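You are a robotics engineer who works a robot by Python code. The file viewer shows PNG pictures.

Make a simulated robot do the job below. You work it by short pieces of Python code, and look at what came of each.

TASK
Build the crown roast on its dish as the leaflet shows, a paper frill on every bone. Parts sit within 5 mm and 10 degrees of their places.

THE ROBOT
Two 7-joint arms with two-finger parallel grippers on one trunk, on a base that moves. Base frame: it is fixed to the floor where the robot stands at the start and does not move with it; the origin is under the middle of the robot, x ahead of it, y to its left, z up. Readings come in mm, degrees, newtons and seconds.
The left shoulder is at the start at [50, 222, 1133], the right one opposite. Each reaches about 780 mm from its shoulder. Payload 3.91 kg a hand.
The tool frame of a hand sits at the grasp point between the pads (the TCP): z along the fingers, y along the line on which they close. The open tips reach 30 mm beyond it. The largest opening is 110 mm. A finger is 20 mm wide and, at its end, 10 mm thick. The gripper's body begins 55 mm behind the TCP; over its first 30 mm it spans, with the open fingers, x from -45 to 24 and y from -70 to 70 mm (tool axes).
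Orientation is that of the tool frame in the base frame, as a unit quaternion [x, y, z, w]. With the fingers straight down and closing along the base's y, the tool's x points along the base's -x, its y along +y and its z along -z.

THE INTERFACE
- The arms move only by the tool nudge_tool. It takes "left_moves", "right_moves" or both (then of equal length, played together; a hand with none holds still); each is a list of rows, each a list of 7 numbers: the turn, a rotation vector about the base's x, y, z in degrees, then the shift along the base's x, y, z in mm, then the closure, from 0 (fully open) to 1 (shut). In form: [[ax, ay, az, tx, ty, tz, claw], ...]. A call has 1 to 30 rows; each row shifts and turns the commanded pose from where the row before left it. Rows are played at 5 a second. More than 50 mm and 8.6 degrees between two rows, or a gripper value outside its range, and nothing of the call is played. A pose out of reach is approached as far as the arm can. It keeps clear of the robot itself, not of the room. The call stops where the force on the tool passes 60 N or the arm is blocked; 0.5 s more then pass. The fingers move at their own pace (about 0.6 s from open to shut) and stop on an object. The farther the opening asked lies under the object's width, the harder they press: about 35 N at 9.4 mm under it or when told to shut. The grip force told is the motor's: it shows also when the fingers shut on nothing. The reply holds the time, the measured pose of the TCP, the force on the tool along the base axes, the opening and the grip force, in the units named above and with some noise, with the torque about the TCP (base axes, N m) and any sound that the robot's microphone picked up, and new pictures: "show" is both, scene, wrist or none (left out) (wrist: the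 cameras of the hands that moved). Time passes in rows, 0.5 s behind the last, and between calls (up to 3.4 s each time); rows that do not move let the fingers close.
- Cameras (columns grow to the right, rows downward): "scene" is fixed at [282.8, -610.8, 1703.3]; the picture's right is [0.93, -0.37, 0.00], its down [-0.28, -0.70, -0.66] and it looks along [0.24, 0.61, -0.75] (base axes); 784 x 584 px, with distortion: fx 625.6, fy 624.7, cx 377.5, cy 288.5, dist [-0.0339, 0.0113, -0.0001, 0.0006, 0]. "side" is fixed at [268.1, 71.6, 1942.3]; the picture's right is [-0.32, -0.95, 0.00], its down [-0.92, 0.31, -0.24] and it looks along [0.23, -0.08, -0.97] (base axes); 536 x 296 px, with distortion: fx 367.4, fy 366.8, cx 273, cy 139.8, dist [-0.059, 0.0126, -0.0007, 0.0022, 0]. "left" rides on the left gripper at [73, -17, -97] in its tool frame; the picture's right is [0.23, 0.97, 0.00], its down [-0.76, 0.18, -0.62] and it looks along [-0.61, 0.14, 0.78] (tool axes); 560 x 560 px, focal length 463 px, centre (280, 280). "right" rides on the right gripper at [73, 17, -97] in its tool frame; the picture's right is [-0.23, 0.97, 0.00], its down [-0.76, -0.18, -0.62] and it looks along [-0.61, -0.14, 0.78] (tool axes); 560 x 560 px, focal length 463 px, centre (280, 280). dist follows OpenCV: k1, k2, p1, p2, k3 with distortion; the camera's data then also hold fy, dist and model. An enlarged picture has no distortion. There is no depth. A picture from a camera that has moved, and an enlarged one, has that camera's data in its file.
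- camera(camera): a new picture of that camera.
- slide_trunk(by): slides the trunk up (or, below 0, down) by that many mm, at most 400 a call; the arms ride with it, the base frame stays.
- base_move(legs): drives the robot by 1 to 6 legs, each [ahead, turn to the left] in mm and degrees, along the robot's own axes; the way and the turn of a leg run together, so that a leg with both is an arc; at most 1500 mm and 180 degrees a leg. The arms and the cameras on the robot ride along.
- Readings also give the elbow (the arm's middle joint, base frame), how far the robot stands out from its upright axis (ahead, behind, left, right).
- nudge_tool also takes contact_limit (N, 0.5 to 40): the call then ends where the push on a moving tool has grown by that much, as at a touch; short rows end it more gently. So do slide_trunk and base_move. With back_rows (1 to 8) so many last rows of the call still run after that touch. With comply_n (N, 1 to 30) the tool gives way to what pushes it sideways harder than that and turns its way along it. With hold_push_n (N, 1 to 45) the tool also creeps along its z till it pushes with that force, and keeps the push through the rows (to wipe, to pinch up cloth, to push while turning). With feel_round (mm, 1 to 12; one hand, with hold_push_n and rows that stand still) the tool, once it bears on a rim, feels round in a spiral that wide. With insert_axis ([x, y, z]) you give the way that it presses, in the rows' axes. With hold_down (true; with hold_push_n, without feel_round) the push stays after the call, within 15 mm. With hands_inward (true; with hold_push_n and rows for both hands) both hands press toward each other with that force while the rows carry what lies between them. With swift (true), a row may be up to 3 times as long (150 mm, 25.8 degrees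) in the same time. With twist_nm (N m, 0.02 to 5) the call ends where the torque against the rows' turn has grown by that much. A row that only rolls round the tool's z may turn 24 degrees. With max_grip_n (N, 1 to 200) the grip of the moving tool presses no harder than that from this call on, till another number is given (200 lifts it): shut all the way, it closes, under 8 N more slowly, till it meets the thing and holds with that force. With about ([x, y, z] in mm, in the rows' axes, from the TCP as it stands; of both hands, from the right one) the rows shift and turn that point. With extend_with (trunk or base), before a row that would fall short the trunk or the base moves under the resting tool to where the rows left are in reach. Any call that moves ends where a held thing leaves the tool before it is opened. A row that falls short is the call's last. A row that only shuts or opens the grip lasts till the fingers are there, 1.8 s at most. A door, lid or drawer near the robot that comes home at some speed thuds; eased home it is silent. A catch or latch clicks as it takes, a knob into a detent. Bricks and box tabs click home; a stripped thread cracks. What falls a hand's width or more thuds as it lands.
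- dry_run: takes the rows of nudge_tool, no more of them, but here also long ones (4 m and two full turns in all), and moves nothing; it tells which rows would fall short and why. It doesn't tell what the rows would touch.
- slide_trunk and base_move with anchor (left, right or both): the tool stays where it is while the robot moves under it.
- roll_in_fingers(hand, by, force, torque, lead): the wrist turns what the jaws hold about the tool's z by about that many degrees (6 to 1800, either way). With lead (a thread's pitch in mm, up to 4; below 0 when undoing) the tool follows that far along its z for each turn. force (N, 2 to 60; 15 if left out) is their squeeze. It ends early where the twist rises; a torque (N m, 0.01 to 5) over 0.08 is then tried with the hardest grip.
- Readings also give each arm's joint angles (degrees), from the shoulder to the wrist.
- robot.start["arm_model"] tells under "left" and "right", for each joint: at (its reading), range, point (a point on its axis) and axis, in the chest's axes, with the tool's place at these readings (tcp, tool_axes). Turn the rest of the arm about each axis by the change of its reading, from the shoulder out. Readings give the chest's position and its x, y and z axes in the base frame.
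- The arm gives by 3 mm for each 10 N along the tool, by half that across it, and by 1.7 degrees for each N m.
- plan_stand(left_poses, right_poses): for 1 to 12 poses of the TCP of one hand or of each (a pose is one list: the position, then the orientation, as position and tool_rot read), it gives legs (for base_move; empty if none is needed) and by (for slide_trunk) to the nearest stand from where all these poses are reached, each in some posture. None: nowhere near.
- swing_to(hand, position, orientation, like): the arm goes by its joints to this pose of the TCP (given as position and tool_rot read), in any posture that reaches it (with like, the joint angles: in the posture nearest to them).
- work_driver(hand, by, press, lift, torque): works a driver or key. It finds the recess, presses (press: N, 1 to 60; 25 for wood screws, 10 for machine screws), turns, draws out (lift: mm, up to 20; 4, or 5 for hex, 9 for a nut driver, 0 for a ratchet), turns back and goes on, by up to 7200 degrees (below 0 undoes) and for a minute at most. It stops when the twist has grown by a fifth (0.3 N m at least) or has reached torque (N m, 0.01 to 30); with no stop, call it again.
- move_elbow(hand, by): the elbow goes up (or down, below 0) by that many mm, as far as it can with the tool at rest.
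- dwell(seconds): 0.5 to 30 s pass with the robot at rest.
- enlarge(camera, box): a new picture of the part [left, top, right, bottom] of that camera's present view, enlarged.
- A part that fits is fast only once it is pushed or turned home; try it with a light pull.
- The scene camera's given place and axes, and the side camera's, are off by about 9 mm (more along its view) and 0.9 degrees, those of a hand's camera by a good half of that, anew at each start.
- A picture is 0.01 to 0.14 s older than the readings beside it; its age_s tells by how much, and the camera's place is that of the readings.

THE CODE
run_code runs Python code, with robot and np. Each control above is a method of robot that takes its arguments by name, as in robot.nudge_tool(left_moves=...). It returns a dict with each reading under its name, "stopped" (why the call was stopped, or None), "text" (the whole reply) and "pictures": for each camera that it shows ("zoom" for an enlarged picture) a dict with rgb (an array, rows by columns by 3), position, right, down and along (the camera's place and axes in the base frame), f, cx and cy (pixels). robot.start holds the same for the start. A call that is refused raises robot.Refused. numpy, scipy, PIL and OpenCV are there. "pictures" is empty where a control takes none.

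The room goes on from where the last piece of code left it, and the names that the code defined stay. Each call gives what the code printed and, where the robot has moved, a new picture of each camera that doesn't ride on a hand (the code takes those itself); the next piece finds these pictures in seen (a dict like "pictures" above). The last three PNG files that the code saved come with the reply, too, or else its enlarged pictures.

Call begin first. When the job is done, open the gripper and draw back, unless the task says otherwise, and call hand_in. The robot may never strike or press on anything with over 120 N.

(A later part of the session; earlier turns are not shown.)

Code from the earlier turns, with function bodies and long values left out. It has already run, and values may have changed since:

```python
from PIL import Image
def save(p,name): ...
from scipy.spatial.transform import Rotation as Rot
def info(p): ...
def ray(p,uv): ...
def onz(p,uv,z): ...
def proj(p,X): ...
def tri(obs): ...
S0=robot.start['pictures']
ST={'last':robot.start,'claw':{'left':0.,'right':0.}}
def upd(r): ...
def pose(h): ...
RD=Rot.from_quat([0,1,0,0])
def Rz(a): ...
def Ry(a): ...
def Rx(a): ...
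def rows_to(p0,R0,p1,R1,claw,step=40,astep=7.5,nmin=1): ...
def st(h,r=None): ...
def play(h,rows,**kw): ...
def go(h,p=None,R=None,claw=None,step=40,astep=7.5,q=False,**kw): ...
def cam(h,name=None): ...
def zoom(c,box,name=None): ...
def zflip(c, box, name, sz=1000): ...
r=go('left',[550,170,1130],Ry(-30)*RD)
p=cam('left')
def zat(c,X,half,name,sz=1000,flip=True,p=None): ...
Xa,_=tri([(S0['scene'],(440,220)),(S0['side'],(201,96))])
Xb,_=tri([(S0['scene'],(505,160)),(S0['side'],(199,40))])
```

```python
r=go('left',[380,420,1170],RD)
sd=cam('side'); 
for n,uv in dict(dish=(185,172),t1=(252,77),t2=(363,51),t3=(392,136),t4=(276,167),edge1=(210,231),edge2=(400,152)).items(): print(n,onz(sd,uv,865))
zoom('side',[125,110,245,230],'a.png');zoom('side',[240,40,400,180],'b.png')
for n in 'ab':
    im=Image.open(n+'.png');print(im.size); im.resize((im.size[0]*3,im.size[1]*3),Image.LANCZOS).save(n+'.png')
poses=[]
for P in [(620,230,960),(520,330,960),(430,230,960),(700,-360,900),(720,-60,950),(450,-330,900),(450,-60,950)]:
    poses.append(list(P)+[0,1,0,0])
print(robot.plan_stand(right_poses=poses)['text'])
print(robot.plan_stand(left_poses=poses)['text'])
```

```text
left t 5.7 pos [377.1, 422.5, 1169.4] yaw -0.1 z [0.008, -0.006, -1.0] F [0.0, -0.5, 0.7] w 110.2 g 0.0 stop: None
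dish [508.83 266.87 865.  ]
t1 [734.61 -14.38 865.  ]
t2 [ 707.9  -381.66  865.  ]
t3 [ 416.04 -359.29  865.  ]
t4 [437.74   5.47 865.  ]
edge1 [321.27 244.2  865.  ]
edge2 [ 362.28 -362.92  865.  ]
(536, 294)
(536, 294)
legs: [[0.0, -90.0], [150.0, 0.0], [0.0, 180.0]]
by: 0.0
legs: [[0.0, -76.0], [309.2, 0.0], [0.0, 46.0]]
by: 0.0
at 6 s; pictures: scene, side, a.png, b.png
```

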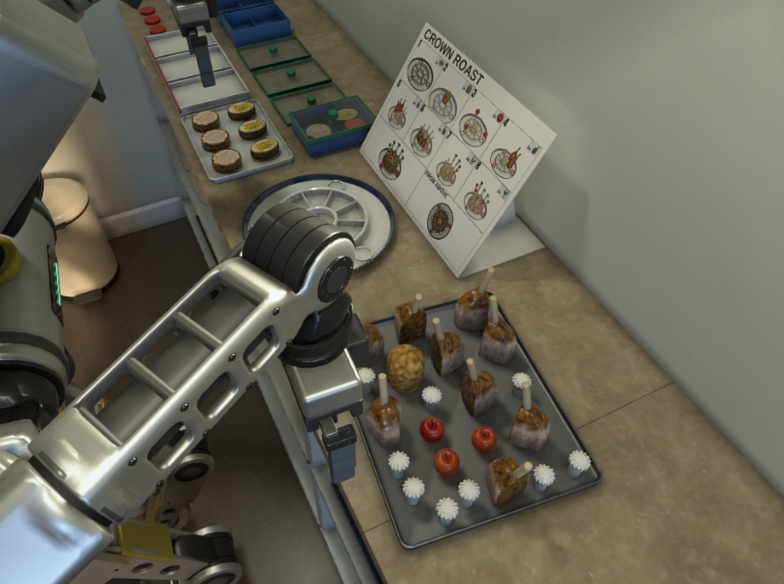

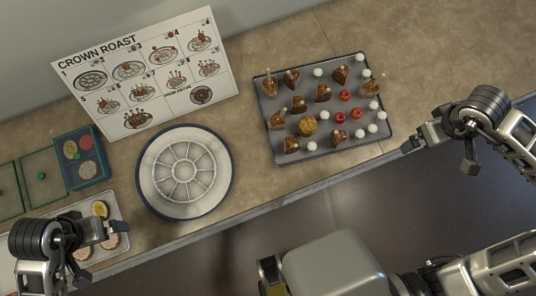

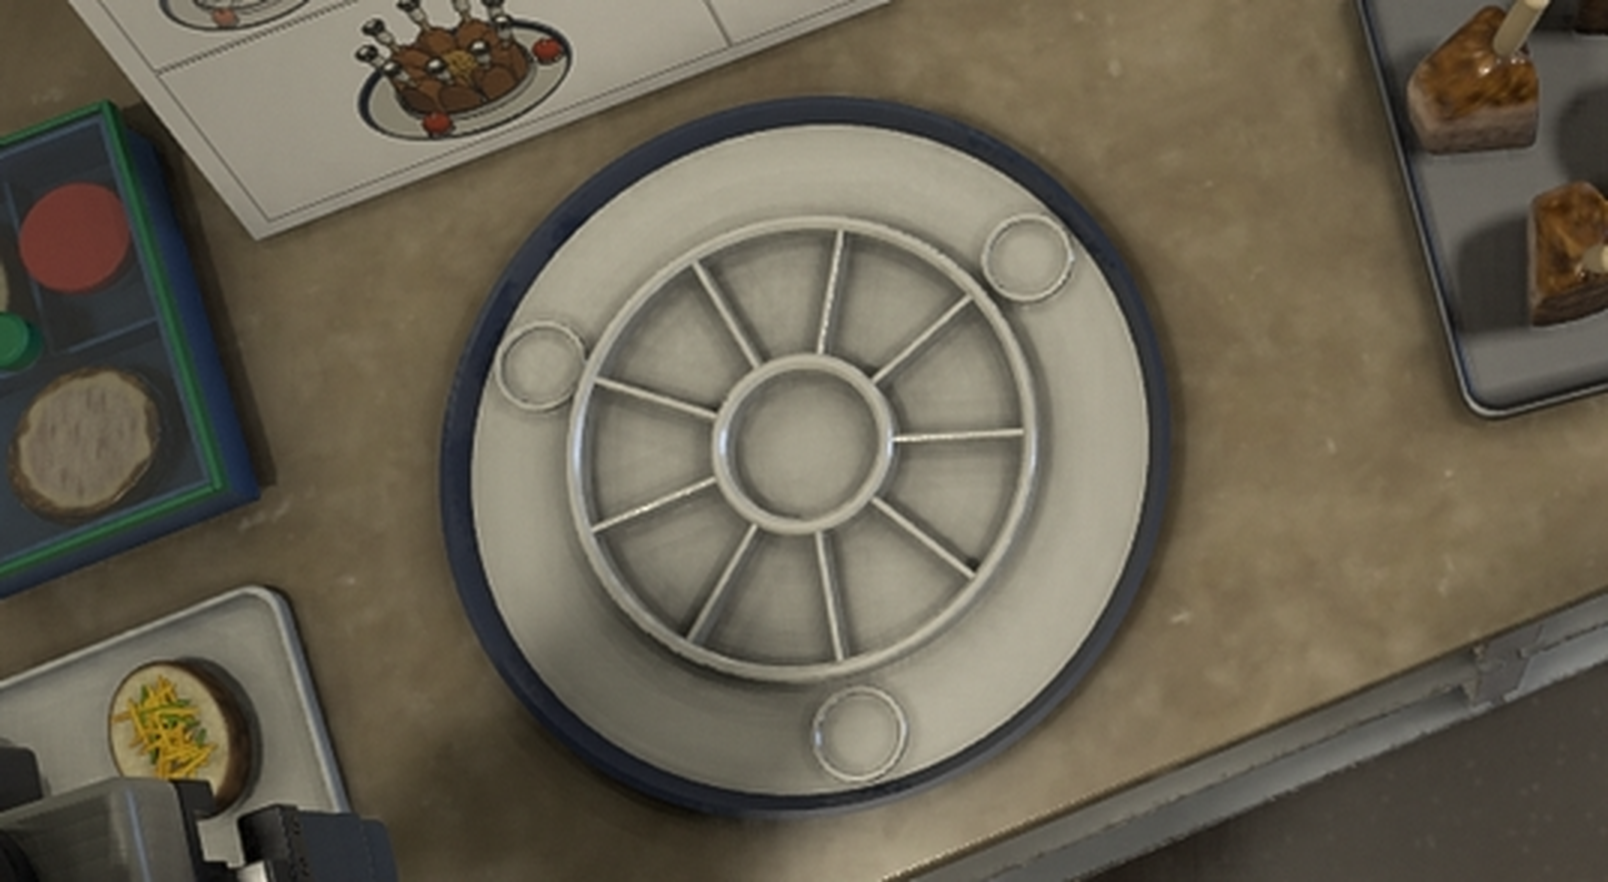

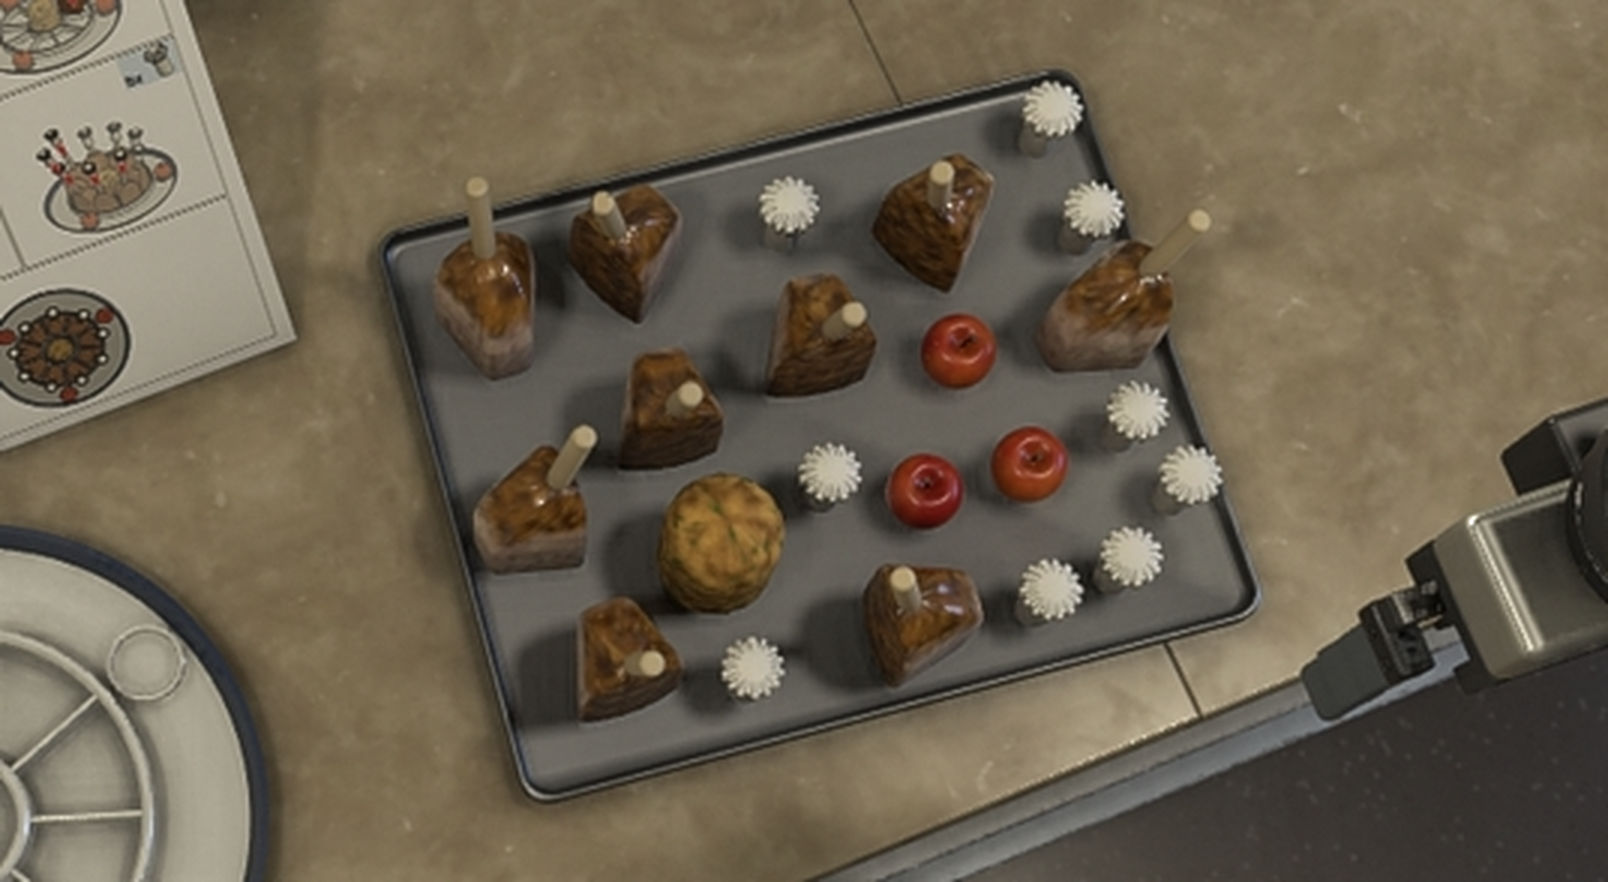

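```python
AM=robot.start['arm_model']
def fk(h,q,full=False):
    m=AM[h];R=np.eye(3);t=np.zeros(3);pts=[];axs=[]
    for i in range(7):
        a=np.array(m['axis'][i]);a=a/np.linalg.norm(a);p=np.array(m['point'][i])
        pts.append(R@p+t);axs.append(R@a)
        Ri=Rot.from_rotvec(a*np.radians(q[i]-m['at'][i])).as_matrix()
        t=R@(p-Ri@p)+t;R=R@Ri
    P=R@np.array(m['tcp'])+t;T=R@np.array(m['tool_axes']).T
    return (P,T,np.array(pts),np.array(axs)) if full else (P,T)
L=ST['last']
print(fk('left',L['left_joint angles'])[0]+L['chest position'],L['left_position'])
for e in [2,10,20,30,45,60,90]:
    q=list(AM['right']['at']);q[3]=e
    P,T,pts,axs=fk('right',q,True);print(e,np.linalg.norm(pts[5]-pts[1]))
print(L['stands out'])
zoom('scene',[60,330,400,584],'a.png');zoom('side',[200,150,536,296],'b.png')
r=go('left',[300,420,1170],Ry(25)*RD)
p=cam('left'); Image.fromarray(p['rgb'][::-1,::-1].copy()).resize((1120,1120),Image.LANCZOS).save('c.png');PB1=p
```

```text
[ 376.52  422.98 1171.22] [377.1, 422.5, 1169.4]
2 586.3115196334147
10 586.9566508736638
20 583.743795661507
30 576.0895131440102
45 556.4170989467791
60 527.2274027356812
90 442.45088168535824
[421.0, 293.0, 555.0, 517.0]
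left t 6.7 pos [342.4, 421.7, 1171.1] yaw 0.0 z [-0.203, -0.002, -0.979] F [0.0, 0.1, -0.6] w 110.2 g 0.1 stop: None
at 7 s; pictures: scene, side, a.png, b.png, c.png
```

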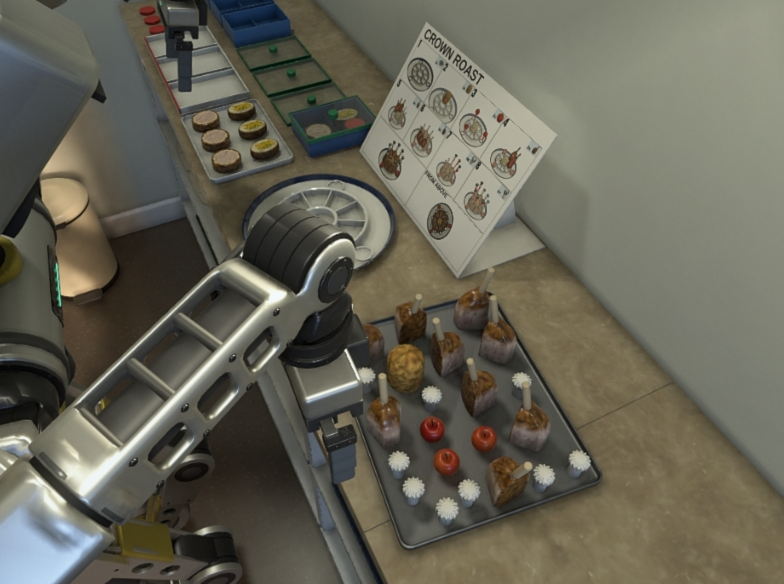

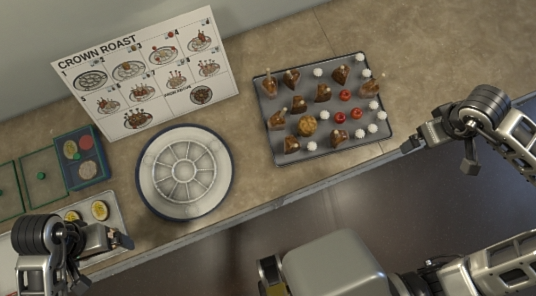

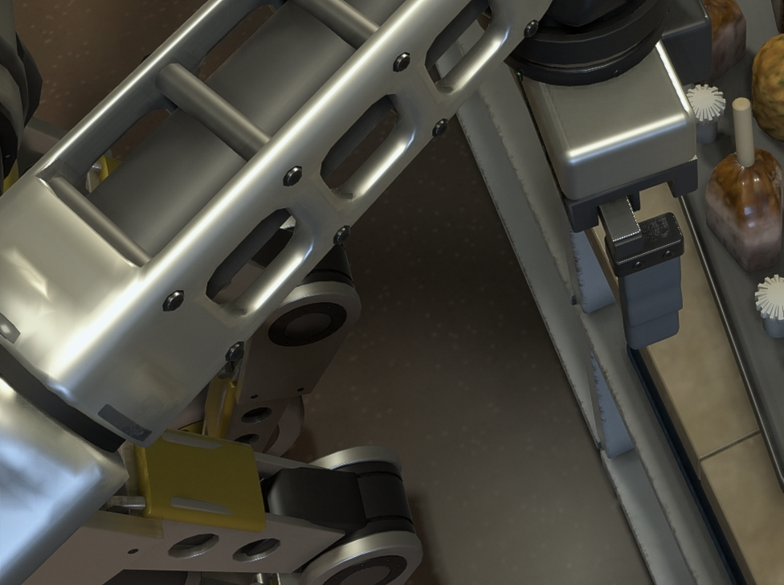

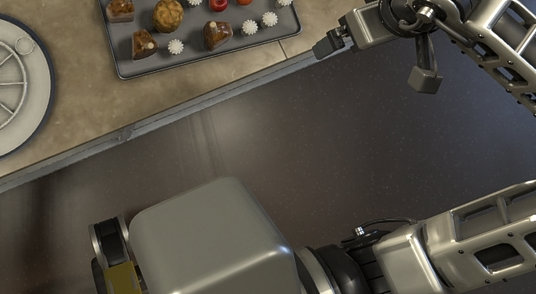

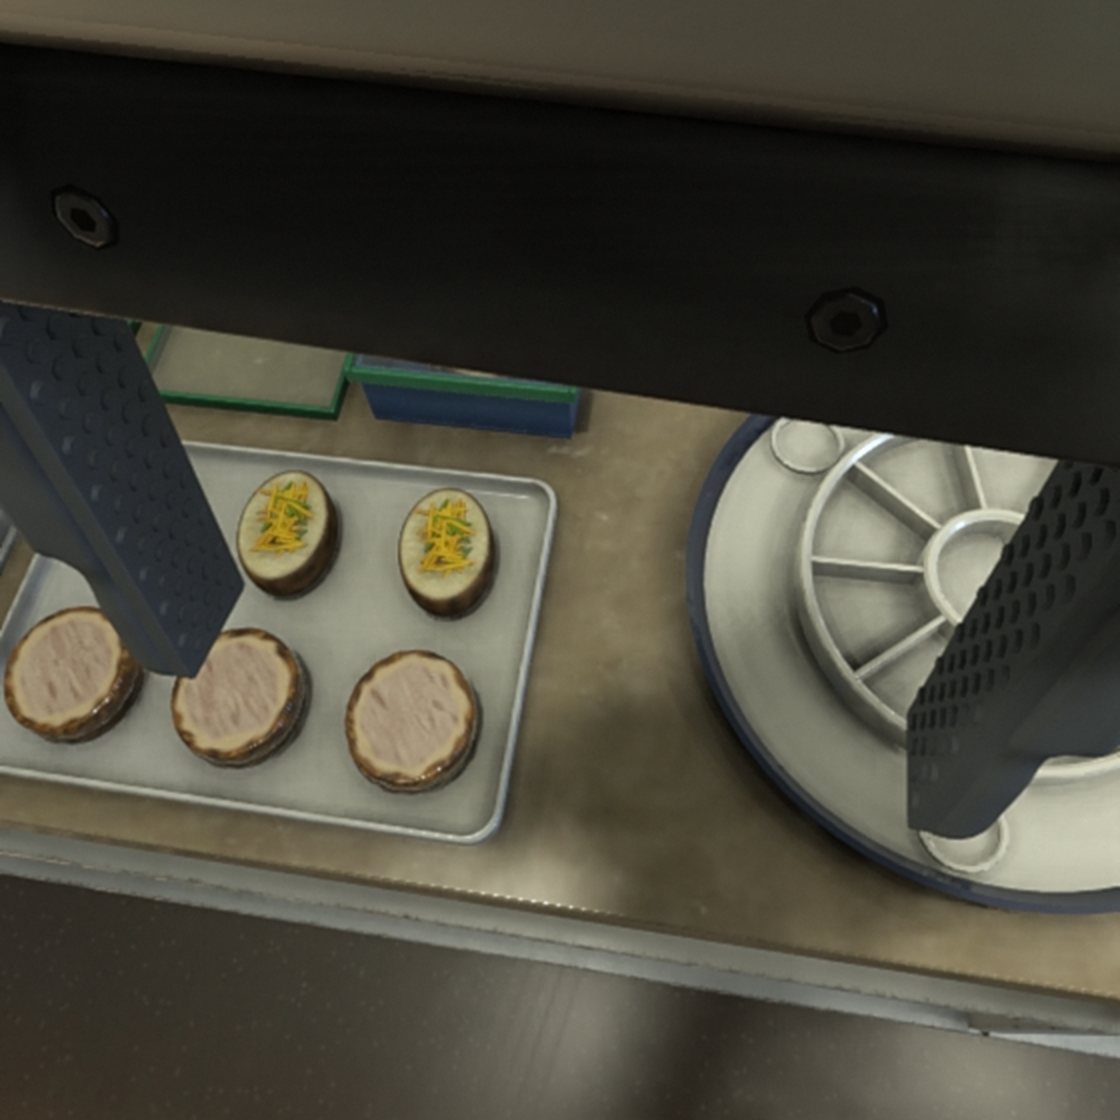

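```python
print(r['text'])
r=go('left',[370,330,1150],RD)
r=go('left',[370,330,1150],Rz(150)*RD);print(r['text'])
```

```text
time_s: 6.7
left_position: [342.4, 421.7, 1171.1]
left_tool_rot: [0.0, 0.995, -0.001, -0.102]
left_force: [0.0, 0.1, -0.6]
left_torque: [-0.01, 0.02, -0.04]
left_gripper_width: 110.2
left_grasp_force: 0.1
left_joint angles: [164.2, 60.5, -146.9, 88.8, -57.8, 115.2, -163.9]
left_elbow: [106.5, 479.4, 1277.9]
left hand out of reach, approached as far as the arm can: row 3 (row 3: joint 3, 6 at its end (1 is at the shoulder); short by 20.0 mm and 6.0 degrees)
right_position: [345.3, -313.1, 1196.9]
right_tool_rot: [0.0, 1.0, 0.0, 0.0]
right_force: [-0.4, -0.5, 0.2]
right_torque: [0.01, 0.02, -0.03]
right_gripper_width: 109.9
right_grasp_force: 0.1
right_joint angles: [-7.6, 130.2, 32.3, 102.2, -46.0, 98.6, -149.8]
right_elbow: [94.4, -441.5, 1328.3]
left joints allow a turn about the tool's z of: [0.0, -330.0]
trunk travel left (down, up): [-375.0, 107.0]
robot x, y, heading: [1.5, -2.3, 0.0]
stands out: [429.0, 293.0, 543.0, 517.0]
chest position: [-0.1, -0.6, 1132.2]
chest axes: [[1.0, 0.0, 0.0001], [0.0, 1.0, 0.0002], [-0.0001, -0.0002, 1.0]]
left t 7.7 pos [369.8, 329.2, 1149.2] yaw -0.0 z [-0.002, 0.004, -1.0] F [-0.3, -0.4, -1.0] w 110.2 g 0.0 stop: None
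left t 12.4 pos [372.6, 329.3, 1149.0] yaw 149.7 z [-0.003, -0.003, -1.0] F [0.2, 0.2, 0.1] w 110.2 g 0.0 stop: None
time_s: 12.4
left_position: [372.6, 329.3, 1149.0]
left_tool_rot: [0.965, -0.261, -0.001, 0.002]
left_force: [0.2, 0.2, 0.1]
left_torque: [0.01, -0.01, -0.02]
left_gripper_width: 110.2
left_grasp_force: 0.0
left_joint angles: [149.0, 62.1, -123.8, 102.4, -61.0, 104.5, 5.8]
left_elbow: [139.2, 477.1, 1257.5]
right_position: [345.4, -312.9, 1197.1]
right_tool_rot: [0.0, 1.0, 0.0, 0.001]
right_force: [0.0, -0.6, 0.6]
right_torque: [0.02, -0.03, 0.02]
right_gripper_width: 109.9
right_grasp_force: 0.1
right_joint angles: [-7.6, 130.2, 32.3, 102.2, -46.0, 98.6, -149.8]
right_elbow: [93.2, -445.0, 1328.1]
left joints allow a turn about the tool's z of: [180.0, -170.0]
trunk travel left (down, up): [-375.0, 107.0]
robot x, y, heading: [1.5, -2.3, 0.0]
stands out: [469.0, 293.0, 548.0, 517.0]
chest position: [-0.0, -0.4, 1132.3]
chest axes: [[1.0, 0.0, 0.0], [0.0, 1.0, 0.0], [0.0, 0.0, 1.0]]
at 12 s; pictures: scene, side
```

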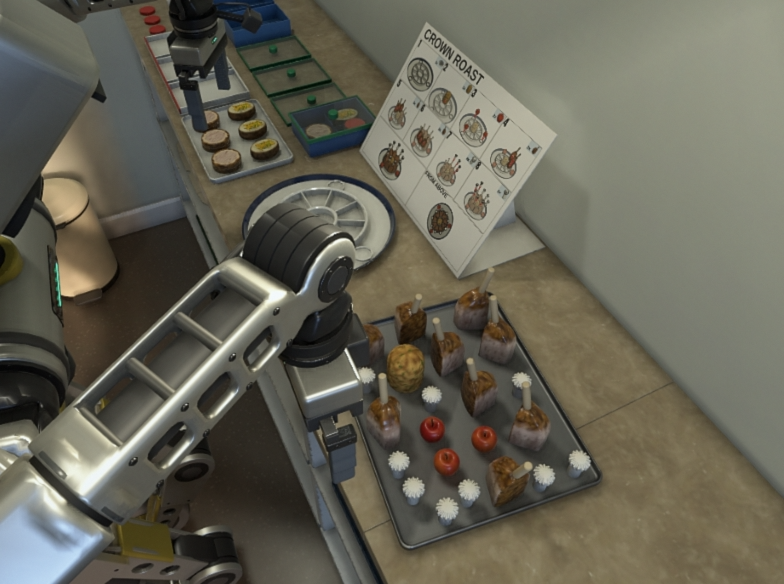

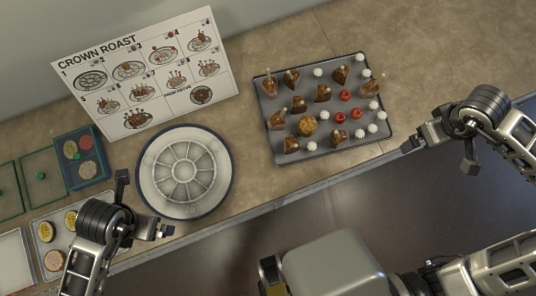

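```python
def st(h,r=None):
    r=r or ST['last']
    R=Rot.from_quat(r[h+'_tool_rot']); m=R.as_matrix()
    yaw=np.degrees(np.arctan2(-m[0,1],m[1,1]))
    print(h,'t',r['time_s'],'pos',r[h+'_position'],'yaw %.1f'%yaw,'z',np.round(m[:,2],3).tolist(),'F',r[h+'_force'],'w',r[h+'_gripper_width'],'g',r[h+'_grasp_force'],'q',np.round(r[h+'_joint angles']).astype(int).tolist(),'stop:',r['stopped'])
    for l in r['text'].split('\n'):
        if not l.startswith(('time_s','left_','right_','trunk travel','robot x','stands out','chest ','left joints allow','right joints allow')): print('   >>',l)
r=go('left',[300,300,1120],Rz(215)*RD)
PB2=cam('left','a.png')
r=go('left',[290,100,1080],Rz(190)*RD)
PB3=cam('left','b.png')
```

```text
left t 14.7 pos [298.6, 297.8, 1121.2] yaw -144.8 z [0.001, 0.004, -1.0] F [-0.6, 0.0, 0.1] w 110.2 g 0.0 q [153, 72, -120, 123, -59, 105, 86] stop: None
left t 16.5 pos [291.0, 101.2, 1078.0] yaw -170.2 z [-0.002, -0.004, -1.0] F [-1.2, -0.8, 0.2] w 110.2 g 0.1 q [138, 35, -109, 126, -52, 78, 90] stop: None
at 17 s; pictures: scene, side, a.png, b.png
```

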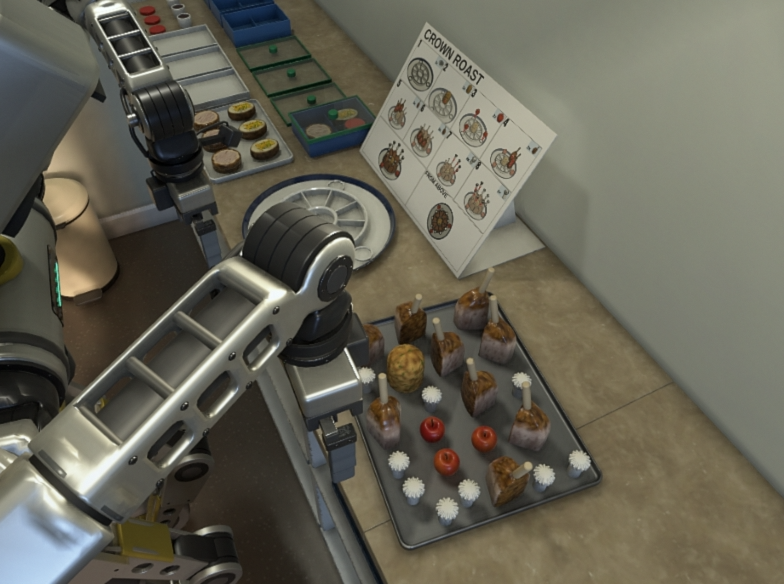

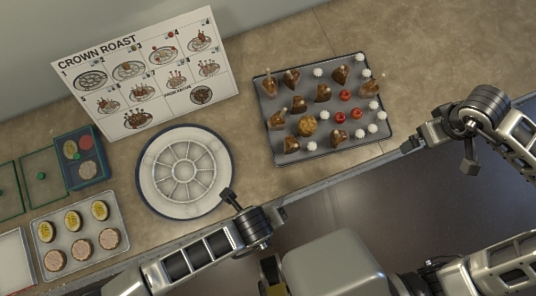

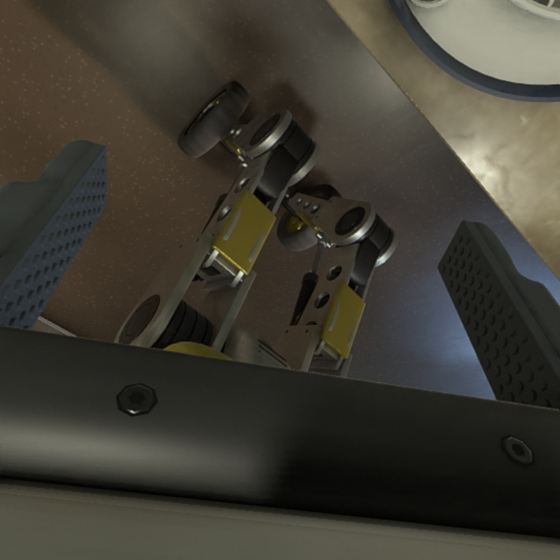

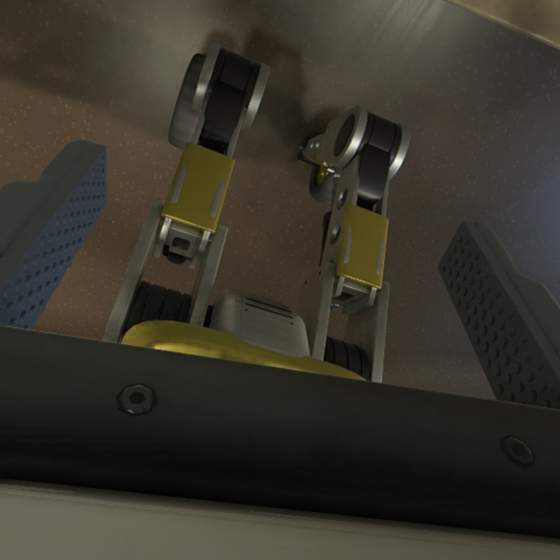

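```python
print('Lknee outer hub',tri([(PB2,(268,132)),(PB3,(207,72))]))
print('Rknee inner hub',tri([(PB2,(349,222)),(PB3,(345,135))]))
print('Rknee scene', tri([(S0['scene'],(191,470)),(PB3,(257,88))]))
print('Lwheel',onz(PB2,(212,118),75),onz(PB2,(236,82),75),onz(PB2,(183,150),75))
print('Rwheel',onz(PB2,(300,228),75),onz(PB3,(320,185),75))
print('edge',onz(PB2,(330,5),862),onz(PB2,(480,195),862),onz(PB1,(560-50,560-415),862))
sc=cam('scene')
print('cab bottom',[onz(sc,uv,100) for uv in [(262,385),(295,470),(335,575)]])
print('edge',[onz(sc,uv,862) for uv in [(362,530),(385,580),(215,215)]])
zat('left',[200,100,400],140,'a.png',flip=False);
```

```text
Lknee outer hub (array([143.3 , 154.64, 452.69]), [1.7, 1.7])
Rknee inner hub (array([140.14, -76.  , 455.93]), [0.6, 0.6])
Rknee scene (array([136.53,  80.03, 434.32]), [10.6, 10.6])
Lwheel [-39.77 173.07  75.  ] [ 64.38 193.52  75.  ] [-155.89  166.3    75.  ]
Rwheel [ -82.53 -213.72   75.  ] [-119.52 -187.43   75.  ]
edge [341.45 297.52 862.  ] [350.5  100.62 862.  ] [318.17 645.48 862.  ]
cab bottom [array([336.28, 460.63, 100.  ]), array([349.45, 163.15, 100.  ]), array([ 360.32, -135.48,  100.  ])]
edge [array([ 376.23, -320.11,  862.  ]), array([ 380.71, -390.71,  862.  ]), array([325.72, 373.37, 862.  ])]
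at 17 s; pictures: a.png
```

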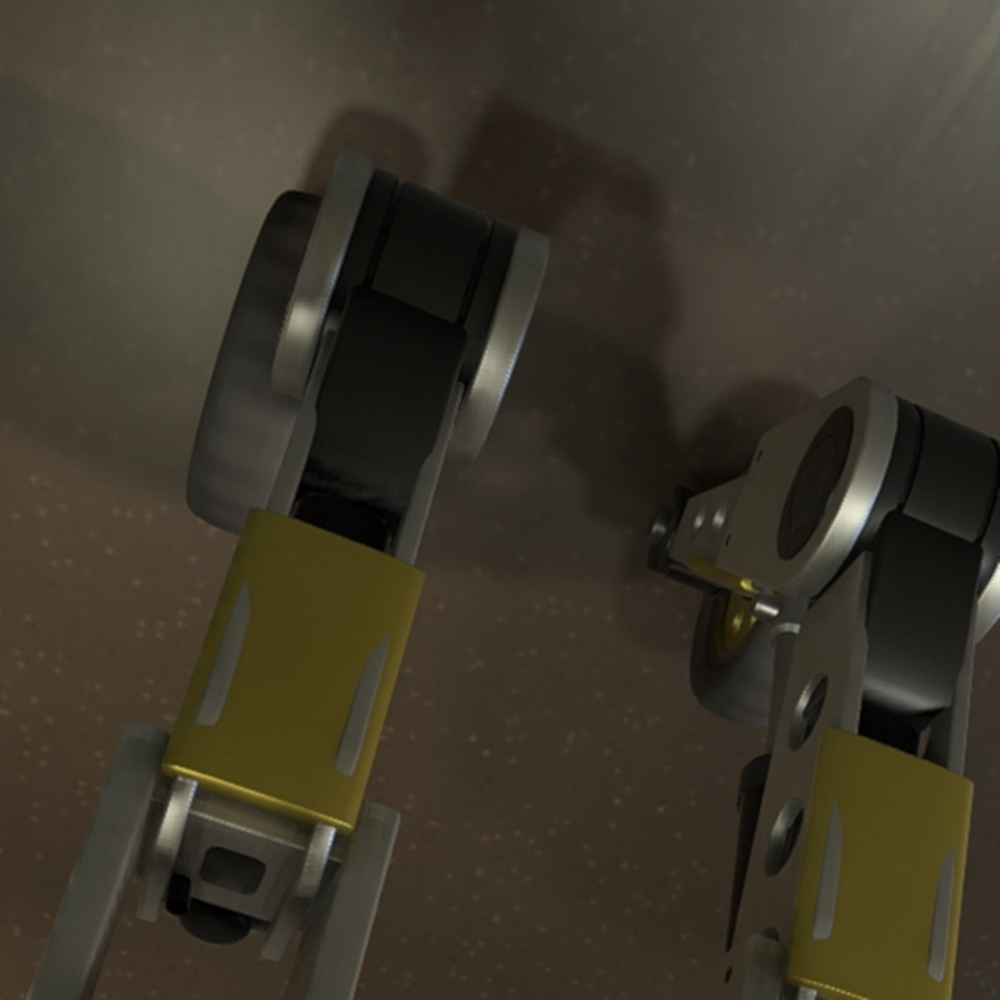

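```python
import time
def ik(h,P,T,q0,iters=60,margin=0):
    rg=np.array(AM[h]['range']);q=np.array(q0,float);mid=rg.mean(1);hw=(rg[:,1]-rg[:,0])/2
    for it in range(iters):
        p,t,pts,axs=fk(h,q,True)
        e=np.r_[P-p,200*Rot.from_matrix(T@t.T).as_rotvec()]
        J=np.vstack([np.cross(axs,p-pts).T,200*axs.T])*np.pi/180
        Ji=J.T@np.linalg.inv(J@J.T+0.05*np.eye(6))
        u=(q-mid)/hw; g=-10*u**5; g[6]=0
        dq=Ji@e+(np.eye(7)-Ji@J)@g*(1 if it<iters-8 else 0)
        dq*=min(1,20/np.abs(dq).max())
        q=q+dq; q[6]=(q[6]+180)%360-180
        q[:6]=np.clip(q[:6],rg[:6,0],rg[:6,1])
    p,t=fk(h,q);err=np.linalg.norm(np.r_[P-p,200*Rot.from_matrix(T@t.T).as_rotvec()])
    return q,err
pts=[(683,-353,905),(700,-60,970),(700,-60,1100),(440,-330,905),(460,-50,970),(460,-50,1100),(600,290,1010),(510,365,1010),(570,340,1100),(410,260,1010),(410,260,1100),(390,260,900),(570,370,905)]
t0=time.time()
q0=[60,50,60,90,-60,80,0]
q0=[104.7,23,77,96,-73,-106,0]
qs=[AM['right']['at'],[104.7,23,77,96,73,106,0]]
for (x0,y0,psi,dz) in [(20,60,45,0),(20,60,45,60),(40,100,35,40),(40,20,55,40),(60,130,20,40)]:
    print('stand',x0,y0,psi,dz)
    for P in pts:
        Pc=Rz(-psi).apply(np.array(P)-[x0,y0,1133+dz]);T=(Rz(-psi)*RD).as_matrix()
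        out=[]
        for s in qs:
            q,e=ik('right',Pc,T,s,40);out.append((np.round(q).astype(int).tolist(),round(e,1)))
        print('  ',P,out)
print(time.time()-t0)
```

```text
4, 69, 72], np.float64(0.0))]
   (460, -50, 970) [([38, 120, -45, 138, -76, 71, -110], np.float64(0.0)), ([104, -23, 95, 138, 80, 81, 113], np.float64(7.8))]
   (460, -50, 1100) [([40, 126, -22, 128, -54, 90, -116], np.float64(0.0)), ([107, -23, 68, 128, 60, 102, 114], np.float64(2.2))]
   (600, 290, 1010) [([-66, 147, 56, 61, -61, 82, -111], np.float64(39.8)), ([100, -23, 95, 60, 82, 94, -168], np.float64(34.9))]
   (510, 365, 1010) [([-66, 147, 66, 66, -65, 82, -94], np.float64(115.2)), ([73, -23, 37, 63, 127, 115, -151], np.float64(88.1))]
   (570, 340, 1100) [([-65, 147, 69, 50, -65, 96, -108], np.float64(116.7)), ([108, -23, 94, 43, 81, 104, -154], np.float64(10.4))]
   (410, 260, 1010) [([-53, 147, 57, 106, -63, 72, -74], np.float64(4.2)), ([56, -23, 17, 112, 92, 115, 174], np.float64(263.8))]
   (410, 260, 1100) [([-46, 147, 62, 100, -54, 84, -79], np.float64(6.3)), ([76, -23, 27, 107, 71, 115, 162], np.float64(292.7))]
   (390, 260, 900) [([-66, 147, 54, 110, -78, 62, -64], np.float64(25.4)), ([28, -23, 5, 112, 131, 115, -160], np.float64(146.3))]
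   (570, 370, 905) [([-66, 147, 50, 57, -56, 68, -107], np.float64(179.7)), ([87, -23, 92, 42, 89, 85, -151], np.float64(31.4))]
stand 20 60 45 60
   (683, -353, 905) [([-29, 75, 36, 41, -103, 84, 169], np.float64(0.0)), ([76, 55, 109, 41, 90, 79, 127], np.float64(0.0))]
   (700, -60, 970) [([-38, 114, 6, 75, -60, 64, -147], np.float64(0.0)), ([93, 9, 100, 75, 84, 81, 142], np.float64(0.0))]
   (700, -60, 1100) [([-21, 119, 5, 72, -59, 82, -148], np.float64(0.0)), ([110, 8, 95, 72, 69, 89, 145], np.float64(0.0))]
   (440, -330, 905) [([-56, 24, 77, 111, -118, 103, -180], np.float64(0.0)), ([103, 45, 107, 111, 91, 62, 70], np.float64(0.0))]
   (460, -50, 970) [([28, 116, -50, 137, -88, 60, -105], np.float64(0.0)), ([108, -20, 112, 137, 90, 67, 110], np.float64(0.0))]
   (460, -50, 1100) [([42, 123, -33, 134, -64, 82, -114], np.float64(0.0)), ([101, -23, 76, 134, 69, 96, 113], np.float64(7.3))]
   (600, 290, 1010) [([-66, 147, 49, 63, -58, 72, -111], np.float64(56.6)), ([94, -23, 97, 62, 85, 88, -169], np.float64(44.6))]
   (510, 365, 1010) [([-66, 147, 58, 69, -64, 73, -94], np.float64(128.7)), ([63, -23, 29, 64, 137, 115, -147], np.float64(51.3))]
   (570, 340, 1100) [([-66, 147, 65, 55, -64, 88, -106], np.float64(101.3)), ([100, -23, 90, 52, 86, 99, -158], np.float64(55.7))]
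   (410, 260, 1010) [([-61, 147, 55, 108, -70, 66, -71], np.float64(7.2)), ([42, -23, 13, 112, 113, 115, -174], np.float64(207.7))]
   (410, 260, 1100) [([-50, 147, 58, 105, -59, 76, -76], np.float64(3.8)), ([62, -23, 20, 110, 83, 115, 169], np.float64(278.9))]
   (390, 260, 900) [([-66, 147, 47, 108, -83, 52, -61], np.float64(72.1)), ([128, -23, 147, 119, 79, 36, 178], np.float64(224.7))]
   (570, 370, 905) [([-66, 147, 44, 58, -53, 59, -107], np.float64(214.5)), ([81, -23, 95, 36, 88, 79, -148], np.float64(0.6))]
stand 40 100 35 40
   (683, -353, 905) [([31, 82, -37, 38, -90, 81, 167], np.float64(0.0)), ([80, 48, 103, 38, 89, 81, 128], np.float64(0.0))]
   (700, -60, 970) [([-47, 124, 14, 74, -54, 64, -151], np.float64(0.0)), ([95, 0, 99, 74, 83, 83, 142], np.float64(0.0))]
   (700, -60, 1100) [([-33, 127, 17, 69, -54, 83, -152], np.float64(0.0)), ([111, 1, 96, 69, 69, 91, 146], np.float64(0.0))]
   (440, -330, 905) [([-55, 34, 74, 110, -116, 104, -180], np.float64(0.0)), ([100, 35, 106, 110, 89, 67, 72], np.float64(0.0))]
   (460, -50, 970) [([19, 112, -33, 137, -84, 66, -109], np.float64(0.0)), ([120, -23, 120, 137, 82, 60, 112], np.float64(5.8))]
   (460, -50, 1100) [([29, 121, -17, 131, -60, 84, -118], np.float64(0.0)), ([89, -23, 61, 132, 71, 112, 106], np.float64(18.0))]
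   (600, 290, 1010) [([-66, 147, 58, 66, -63, 76, -109], np.float64(100.5)), ([72, -23, 48, 65, 119, 111, -167], np.float64(87.5))]
   (510, 365, 1010) [([-66, 147, 66, 75, -67, 76, -91], np.float64(167.6)), ([60, -23, 13, 67, 147, 115, -144], np.float64(93.2))]
   (570, 340, 1100) [([-66, 147, 72, 60, -66, 90, -104], np.float64(149.3)), ([85, -23, 47, 55, 119, 115, -158], np.float64(109.7))]
   (410, 260, 1010) [([-65, 147, 66, 109, -72, 73, -71], np.float64(33.3)), ([41, -23, 2, 112, 102, 115, 176], np.float64(266.2))]
   (410, 260, 1100) [([-55, 147, 70, 105, -60, 81, -76], np.float64(32.3)), ([64, -23, 10, 106, 68, 115, 155], np.float64(337.3))]
   (390, 260, 900) [([-66, 147, 55, 112, -84, 57, -61], np.float64(98.9)), ([139, -23, 147, 133, 89, 35, 169], np.float64(307.4))]
   (570, 370, 905) [([-66, 147, 52, 65, -61, 62, -102], np.float64(237.0)), ([96, -23, 128, 47, 61, 69, -151], np.float64(99.3))]
stand 40 20 55 40
   (683, -353, 905) [([-48, 56, 75, 61, -120, 97, 173], np.float64(0.0)), ([94, 60, 107, 61, 78, 73, 116], np.float64(0.0))]
   (700, -60, 970) [([16, 106, -36, 88, -74, 72, -137], np.float64(0.0)), ([98, 12, 99, 88, 81, 79, 137], np.float64(0.0))]
   (700, -60, 1100) [([12, 118, -22, 83, -62, 85, -141], np.float64(0.0)), ([115, 11, 91, 83, 65, 87, 142], np.float64(0.0))]
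   (440, -330, 905) [([-60, 9, 87, 119, -116, 106, 180], np.float64(0.0)), ([111, 55, 97, 119, 91, 63, 62], np.float64(0.0))]
   (460, -50, 970) [([44, 126, -64, 144, -86, 62, -100], np.float64(14.0)), ([107, -17, 105, 144, 89, 72, 109], np.float64(13.2))]
   (460, -50, 1100) [([58, 130, -40, 140, -59, 90, -107], np.float64(0.0)), ([103, -20, 68, 140, 61, 97, 111], np.float64(0.0))]
   (600, 290, 1010) [([-60, 145, 40, 71, -55, 71, -106], np.float64(0.0)), ([98, -23, 98, 71, 82, 88, -170], np.float64(20.4))]
   (510, 365, 1010) [([-66, 147, 57, 71, -64, 75, -89], np.float64(61.4)), ([70, -23, 46, 72, 119, 114, -152], np.float64(79.5))]
   (570, 340, 1100) [([-62, 147, 58, 59, -60, 88, -102], np.float64(37.4)), ([106, -23, 96, 59, 78, 98, -158], np.float64(25.1))]
   (410, 260, 1010) [([-53, 145, 48, 111, -66, 65, -66], np.float64(0.0)), ([48, -23, 19, 115, 103, 115, -175], np.float64(219.5))]
   (410, 260, 1100) [([-44, 144, 53, 107, -56, 77, -71], np.float64(0.0)), ([68, -23, 26, 112, 79, 115, 172], np.float64(259.6))]
   (390, 260, 900) [([-66, 147, 45, 111, -82, 53, -55], np.float64(21.5)), ([130, -23, 147, 120, 76, 38, -174], np.float64(185.3))]
   (570, 370, 905) [([-66, 147, 41, 59, -52, 61, -104], np.float64(144.7)), ([85, -23, 97, 51, 88, 80, -152], np.float64(6.2))]
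stand 60 130 20 40
   (683, -353, 905) [([-66, 126, 4, 30, -15, 68, 153], np.float64(105.5)), ([80, 40, 96, 20, 93, 83, 140], np.float64(0.0))]
   (700, -60, 970) [([-63, 141, 30, 64, -49, 66, -156], np.float64(0.0)), ([93, -11, 98, 64, 84, 85, 148], np.float64(0.0))]
   (700, -60, 1100) [([-52, 141, 35, 59, -51, 84, -157], np.float64(0.0)), ([108, -9, 98, 59, 73, 95, 151], np.float64(0.0))]
   (440, -330, 905) [([-48, 52, 58, 107, -113, 100, -176], np.float64(0.0)), ([94, 16, 107, 107, 92, 72, 77], np.float64(0.0))]
   (460, -50, 970) [([-26, 118, 12, 131, -81, 62, -112], np.float64(0.0)), ([124, -23, 129, 132, 80, 59, 117], np.float64(58.5))]
   (460, -50, 1100) [([-5, 121, 17, 126, -59, 80, -121], np.float64(0.0)), ([78, -23, 49, 128, 75, 115, 107], np.float64(102.7))]
   (600, 290, 1010) [([-66, 147, 66, 68, -66, 76, -109], np.float64(209.9)), ([66, -23, 14, 53, 152, 115, -152], np.float64(64.9))]
   (510, 365, 1010) [([-66, 147, 71, 79, -69, 74, -90], np.float64(261.1)), ([59, -23, -8, 59, 164, 115, -135], np.float64(127.8))]
   (570, 340, 1100) [([-66, 147, 76, 65, -66, 87, -102], np.float64(249.0)), ([81, -23, 21, 46, 147, 115, -147], np.float64(142.9))]
   (410, 260, 1010) [([-66, 147, 74, 108, -74, 74, -73], np.float64(122.6)), ([36, -23, -12, 107, 108, 115, 175], np.float64(286.3))]
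   (410, 260, 1100) [([-61, 147, 80, 103, -63, 83, -78], np.float64(109.9)), ([66, -23, 4, 95, 61, 115, 141], np.float64(409.1))]
   (390, 260, 900) [([-66, 147, 61, 112, -86, 59, -64], np.float64(177.3)), ([12, -23, -22, 106, 147, 115, -151], np.float64(96.0))]
   (570, 370, 905) [([-66, 147, 59, 72, -68, 61, -98], np.float64(324.2)), ([67, -23, 9, 27, 160, 95, -137], np.float64(91.2))]
2.734041690826416
at 17 s; pictures: none, as the robot has not moved
```

```python
RG=np.array(AM['right']['range'])
def marg(q): return min(np.min(q[:6]-RG[:6,0]+np.array([0,0,0,-13,0,0])),np.min(RG[:6,1]-q[:6]))
def clear(x0,y0,psi):
    ps=np.array([[192,-155,0],[192,155,0],[65,-215,0],[-155,-215,0],[-293,-150,0],[50,-300,0],[65,215,0],[-155,215,0]],float)
    W=Rz(psi).apply(ps)+[x0,y0,0]; return np.min(357-0.06*W[:,1]-W[:,0])
pts=[(683,-353,905),(700,-60,1100),(440,-330,905),(460,-50,970),(460,-50,1100),(600,290,1010),(510,365,1010),(570,340,1100),(410,260,1010),(390,260,900),(570,370,905)]
t0=time.time();res=[]
for psi in (60,75,90,105):
  for x0 in (-40,0,40):
    for y0 in (-120,-70,-20,30):
      dz=20;ms=[]
      for P in pts:
        Pc=Rz(-psi).apply(np.array(P)-[x0,y0,1133+dz]);T=(Rz(-psi)*RD).as_matrix()
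        o=[]
        for s in qs:
            q,e=ik('right',Pc,T,s,25);o.append(marg(q) if e<1 else -e)
        ms.append(o)
      ms=np.array(ms);res.append((ms.max(1).min(),psi,x0,y0,round(clear(x0,y0,psi)),ms[:,0].round().astype(int).tolist(),ms[:,1].round().astype(int).tolist()))
for r_ in sorted(res,reverse=True)[:10]: print(r_)
print(time.time()-t0)
```

```text
(np.float64(4.362243328593081), 90, 0, -70, 58, [-663, 11, 3, -110, -53, 33, 24, 24, 27, 25, 7], [19, 19, 35, 4, 12, 25, 22, 16, -3, -14, 32])
(np.float64(4.137083475774631), 90, 0, -120, 61, [-504, 15, -474, -40, -4, 29, 16, 16, 26, 25, -54], [34, 20, 28, 4, 12, 23, 22, 14, 0, -14, 25])
(np.float64(3.201682857793884), 75, 0, -70, 60, [6, 23, -609, 3, 8, 14, 3, 3, 15, 11, -95], [39, 21, 25, 3, 11, 22, 11, 13, -88, -56, 22])
(np.float64(3.011433852814406), 75, 0, -20, 57, [1, 22, 3, -15, 0, 22, 11, 11, 20, 17, -11], [27, 21, 35, 3, 11, 21, 6, 14, -79, -31, 20])
(np.float64(0.4434990870654758), 105, 40, -120, 40, [2, -26, -41, -174, -147, 34, 34, 23, 23, 22, 33], [25, 14, 31, 0, 9, 26, 25, 18, 10, 8, 33])
(np.float64(-1.67139576450083), 90, -40, -120, 101, [-303, 21, -443, -22, -3, 19, 12, 10, 29, 30, -123], [13, 17, 34, 13, 20, 23, 22, 10, 8, 5, -2])
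(np.float64(-2.892014449061066), 105, 40, -70, 37, [-3, -49, 11, -271, -213, 26, 35, 24, 14, 12, 45], [-3, 7, 27, 3, 11, 28, 26, 19, 11, 9, 35])
(np.float64(-3.212550885168209), 105, 0, -120, 80, [-3, 3, -583, -203, -145, 33, 29, 19, 27, 27, 30], [-3, 9, 31, 9, 16, 26, 25, 17, 18, 16, 33])
(np.float64(-3.463994019805004), 60, 0, -20, 80, [16, 22, 6, 6, 13, 0, -69, -73, 4, 0, -164], [37, 19, 26, 6, 7, 12, -3, 11, -165, -182, 10])
(np.float64(-3.6336864387008925), 75, 0, 30, 54, [-53, 19, -66, -76, -23, 30, 18, 18, 19, 17, 8], [-4, 20, 37, 5, 13, 21, 4, 15, -68, -16, 16])
14.059191703796387
at 17 s; pictures: none, as the robot has not moved
```

```python
r=go('right',[300,-420,1150],Rz(60)*RD)
print([l for l in r['text'].split('\n') if 'allow' in l])
```

```text
right t 17.9 pos [324.5, -364.1, 1174.2] yaw 28.2 z [0.004, -0.001, -1.0] F [0.3, 0.5, 0.0] w 109.9 g 0.1 q [-22, 109, 57, 106, -61, 115, -173] stop: None
   >> right hand out of reach, approached as far as the arm can: row 4 (row 4: joint 6, 7 at its end (1 is at the shoulder); short by 4.0 mm and 2.0 degrees)
["right joints allow a turn about the tool's z of: [360.0, 0.0]"]
at 18 s; pictures: scene, side
```

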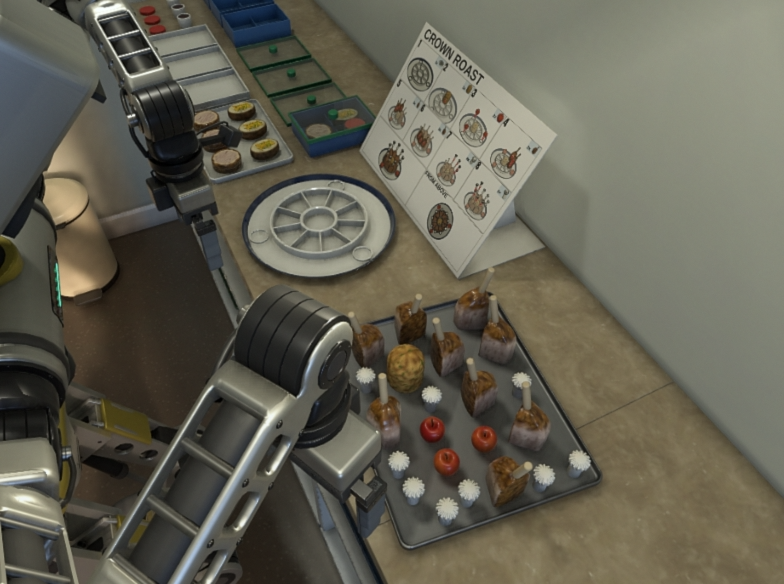

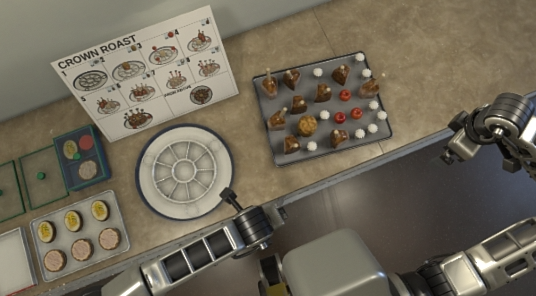

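```python
r=go('right',[250,-430,1050],Rz(-80)*RD)
pa=cam('right','a.png')
r=go('right',[150,-500,1020],Rz(-150)*RD)
pb=cam('right','b.png')
r=go('right',[130,-520,1020],Ry(25)*Rz(-190)*RD)
pc=cam('right','c.png')
```

```text
right t 21.4 pos [248.9, -428.1, 1048.4] yaw -80.6 z [0.001, 0.002, -1.0] F [0.4, 0.8, -0.3] w 109.9 g 0.1 q [46, 119, -37, 125, -67, 88, -84] stop: None
right t 23.9 pos [148.5, -503.0, 1020.6] yaw -149.6 z [0.004, 0.007, -1.0] F [0.4, 0.8, -0.1] w 109.9 g 0.1 q [58, 140, -64, 125, -68, 79, -42] stop: None
right t 25.8 pos [130.0, -517.5, 1020.3] yaw 170.8 z [-0.429, -0.005, -0.903] F [0.2, 1.0, 0.7] w 109.9 g 0.0 q [37, 132, -55, 117, -68, 94, 1] stop: None
at 26 s; pictures: scene, side, a.png, b.png, c.png
```

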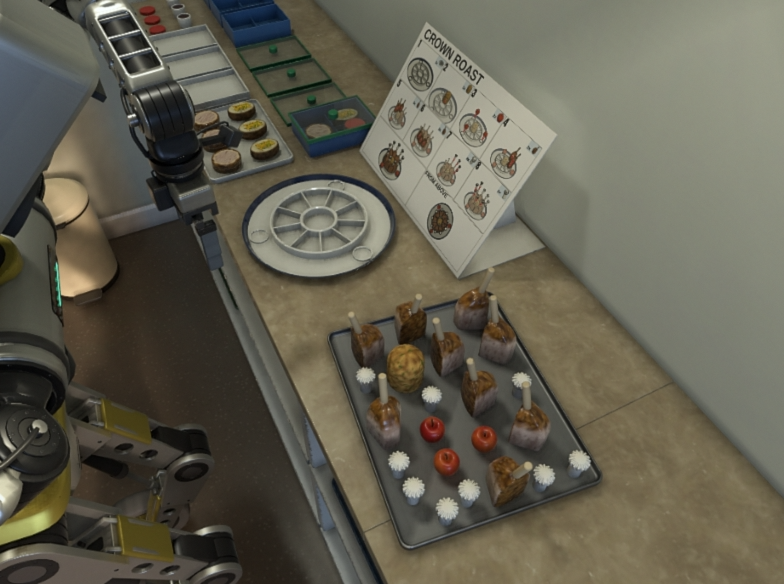

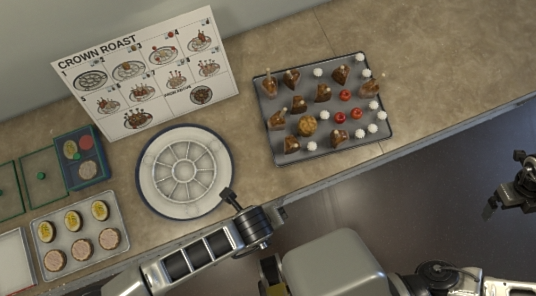

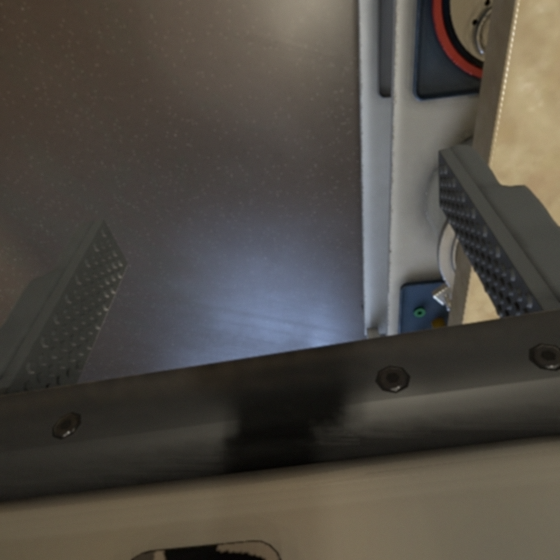

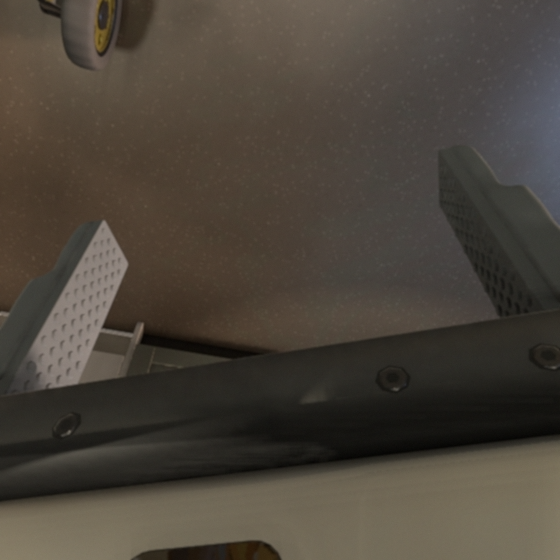

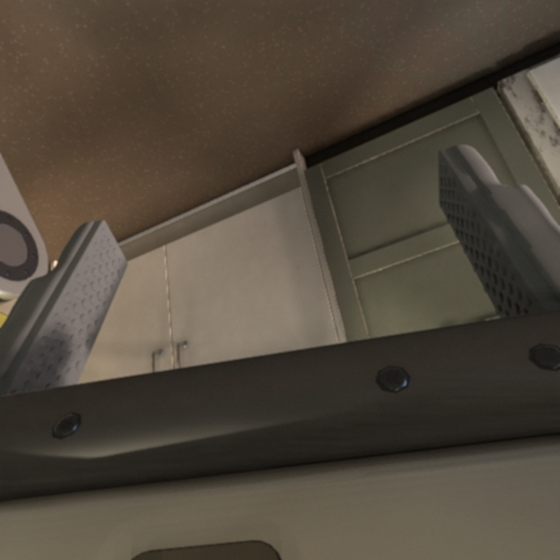

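```python
print([onz(pc,uv,0) for uv in [(130,238),(295,152),(480,80)]], onz(pb,(140,322),0))
print([onz(pa,uv,0) for uv in [(360,50),(362,330)]])
r=go('right',[230,-470,1020],Rz(-170)*RD)
r=go('left',[290,0,1000],Rz(90)*RD)
pa=cam('left','a.png')
zoom('scene',[220,300,420,584],'b.png');
```

```text
[array([-1037.02,   378.13,     0.  ]), array([-941.38, -350.82,    0.  ]), array([-956.69, -955.73,    0.  ])] [-933.51 -350.35    0.  ]
[array([ 419.74, -606.33,    0.  ]), array([  464.22, -1495.11,     0.  ])]
right t 27.3 pos [231.1, -468.3, 1017.7] yaw -169.7 z [0.002, -0.002, -1.0] F [-0.8, -0.2, 0.1] w 109.9 g 0.1 q [46, 125, -49, 123, -69, 80, -5] stop: None
left t 30.4 pos [288.8, 0.1, 1000.4] yaw 89.8 z [0.004, 0.007, -1.0] F [-0.4, -0.6, -0.5] w 110.2 g 0.0 q [115, 15, -100, 119, -70, 77, 10] stop: None
at 30 s; pictures: scene, side, a.png, b.png
```

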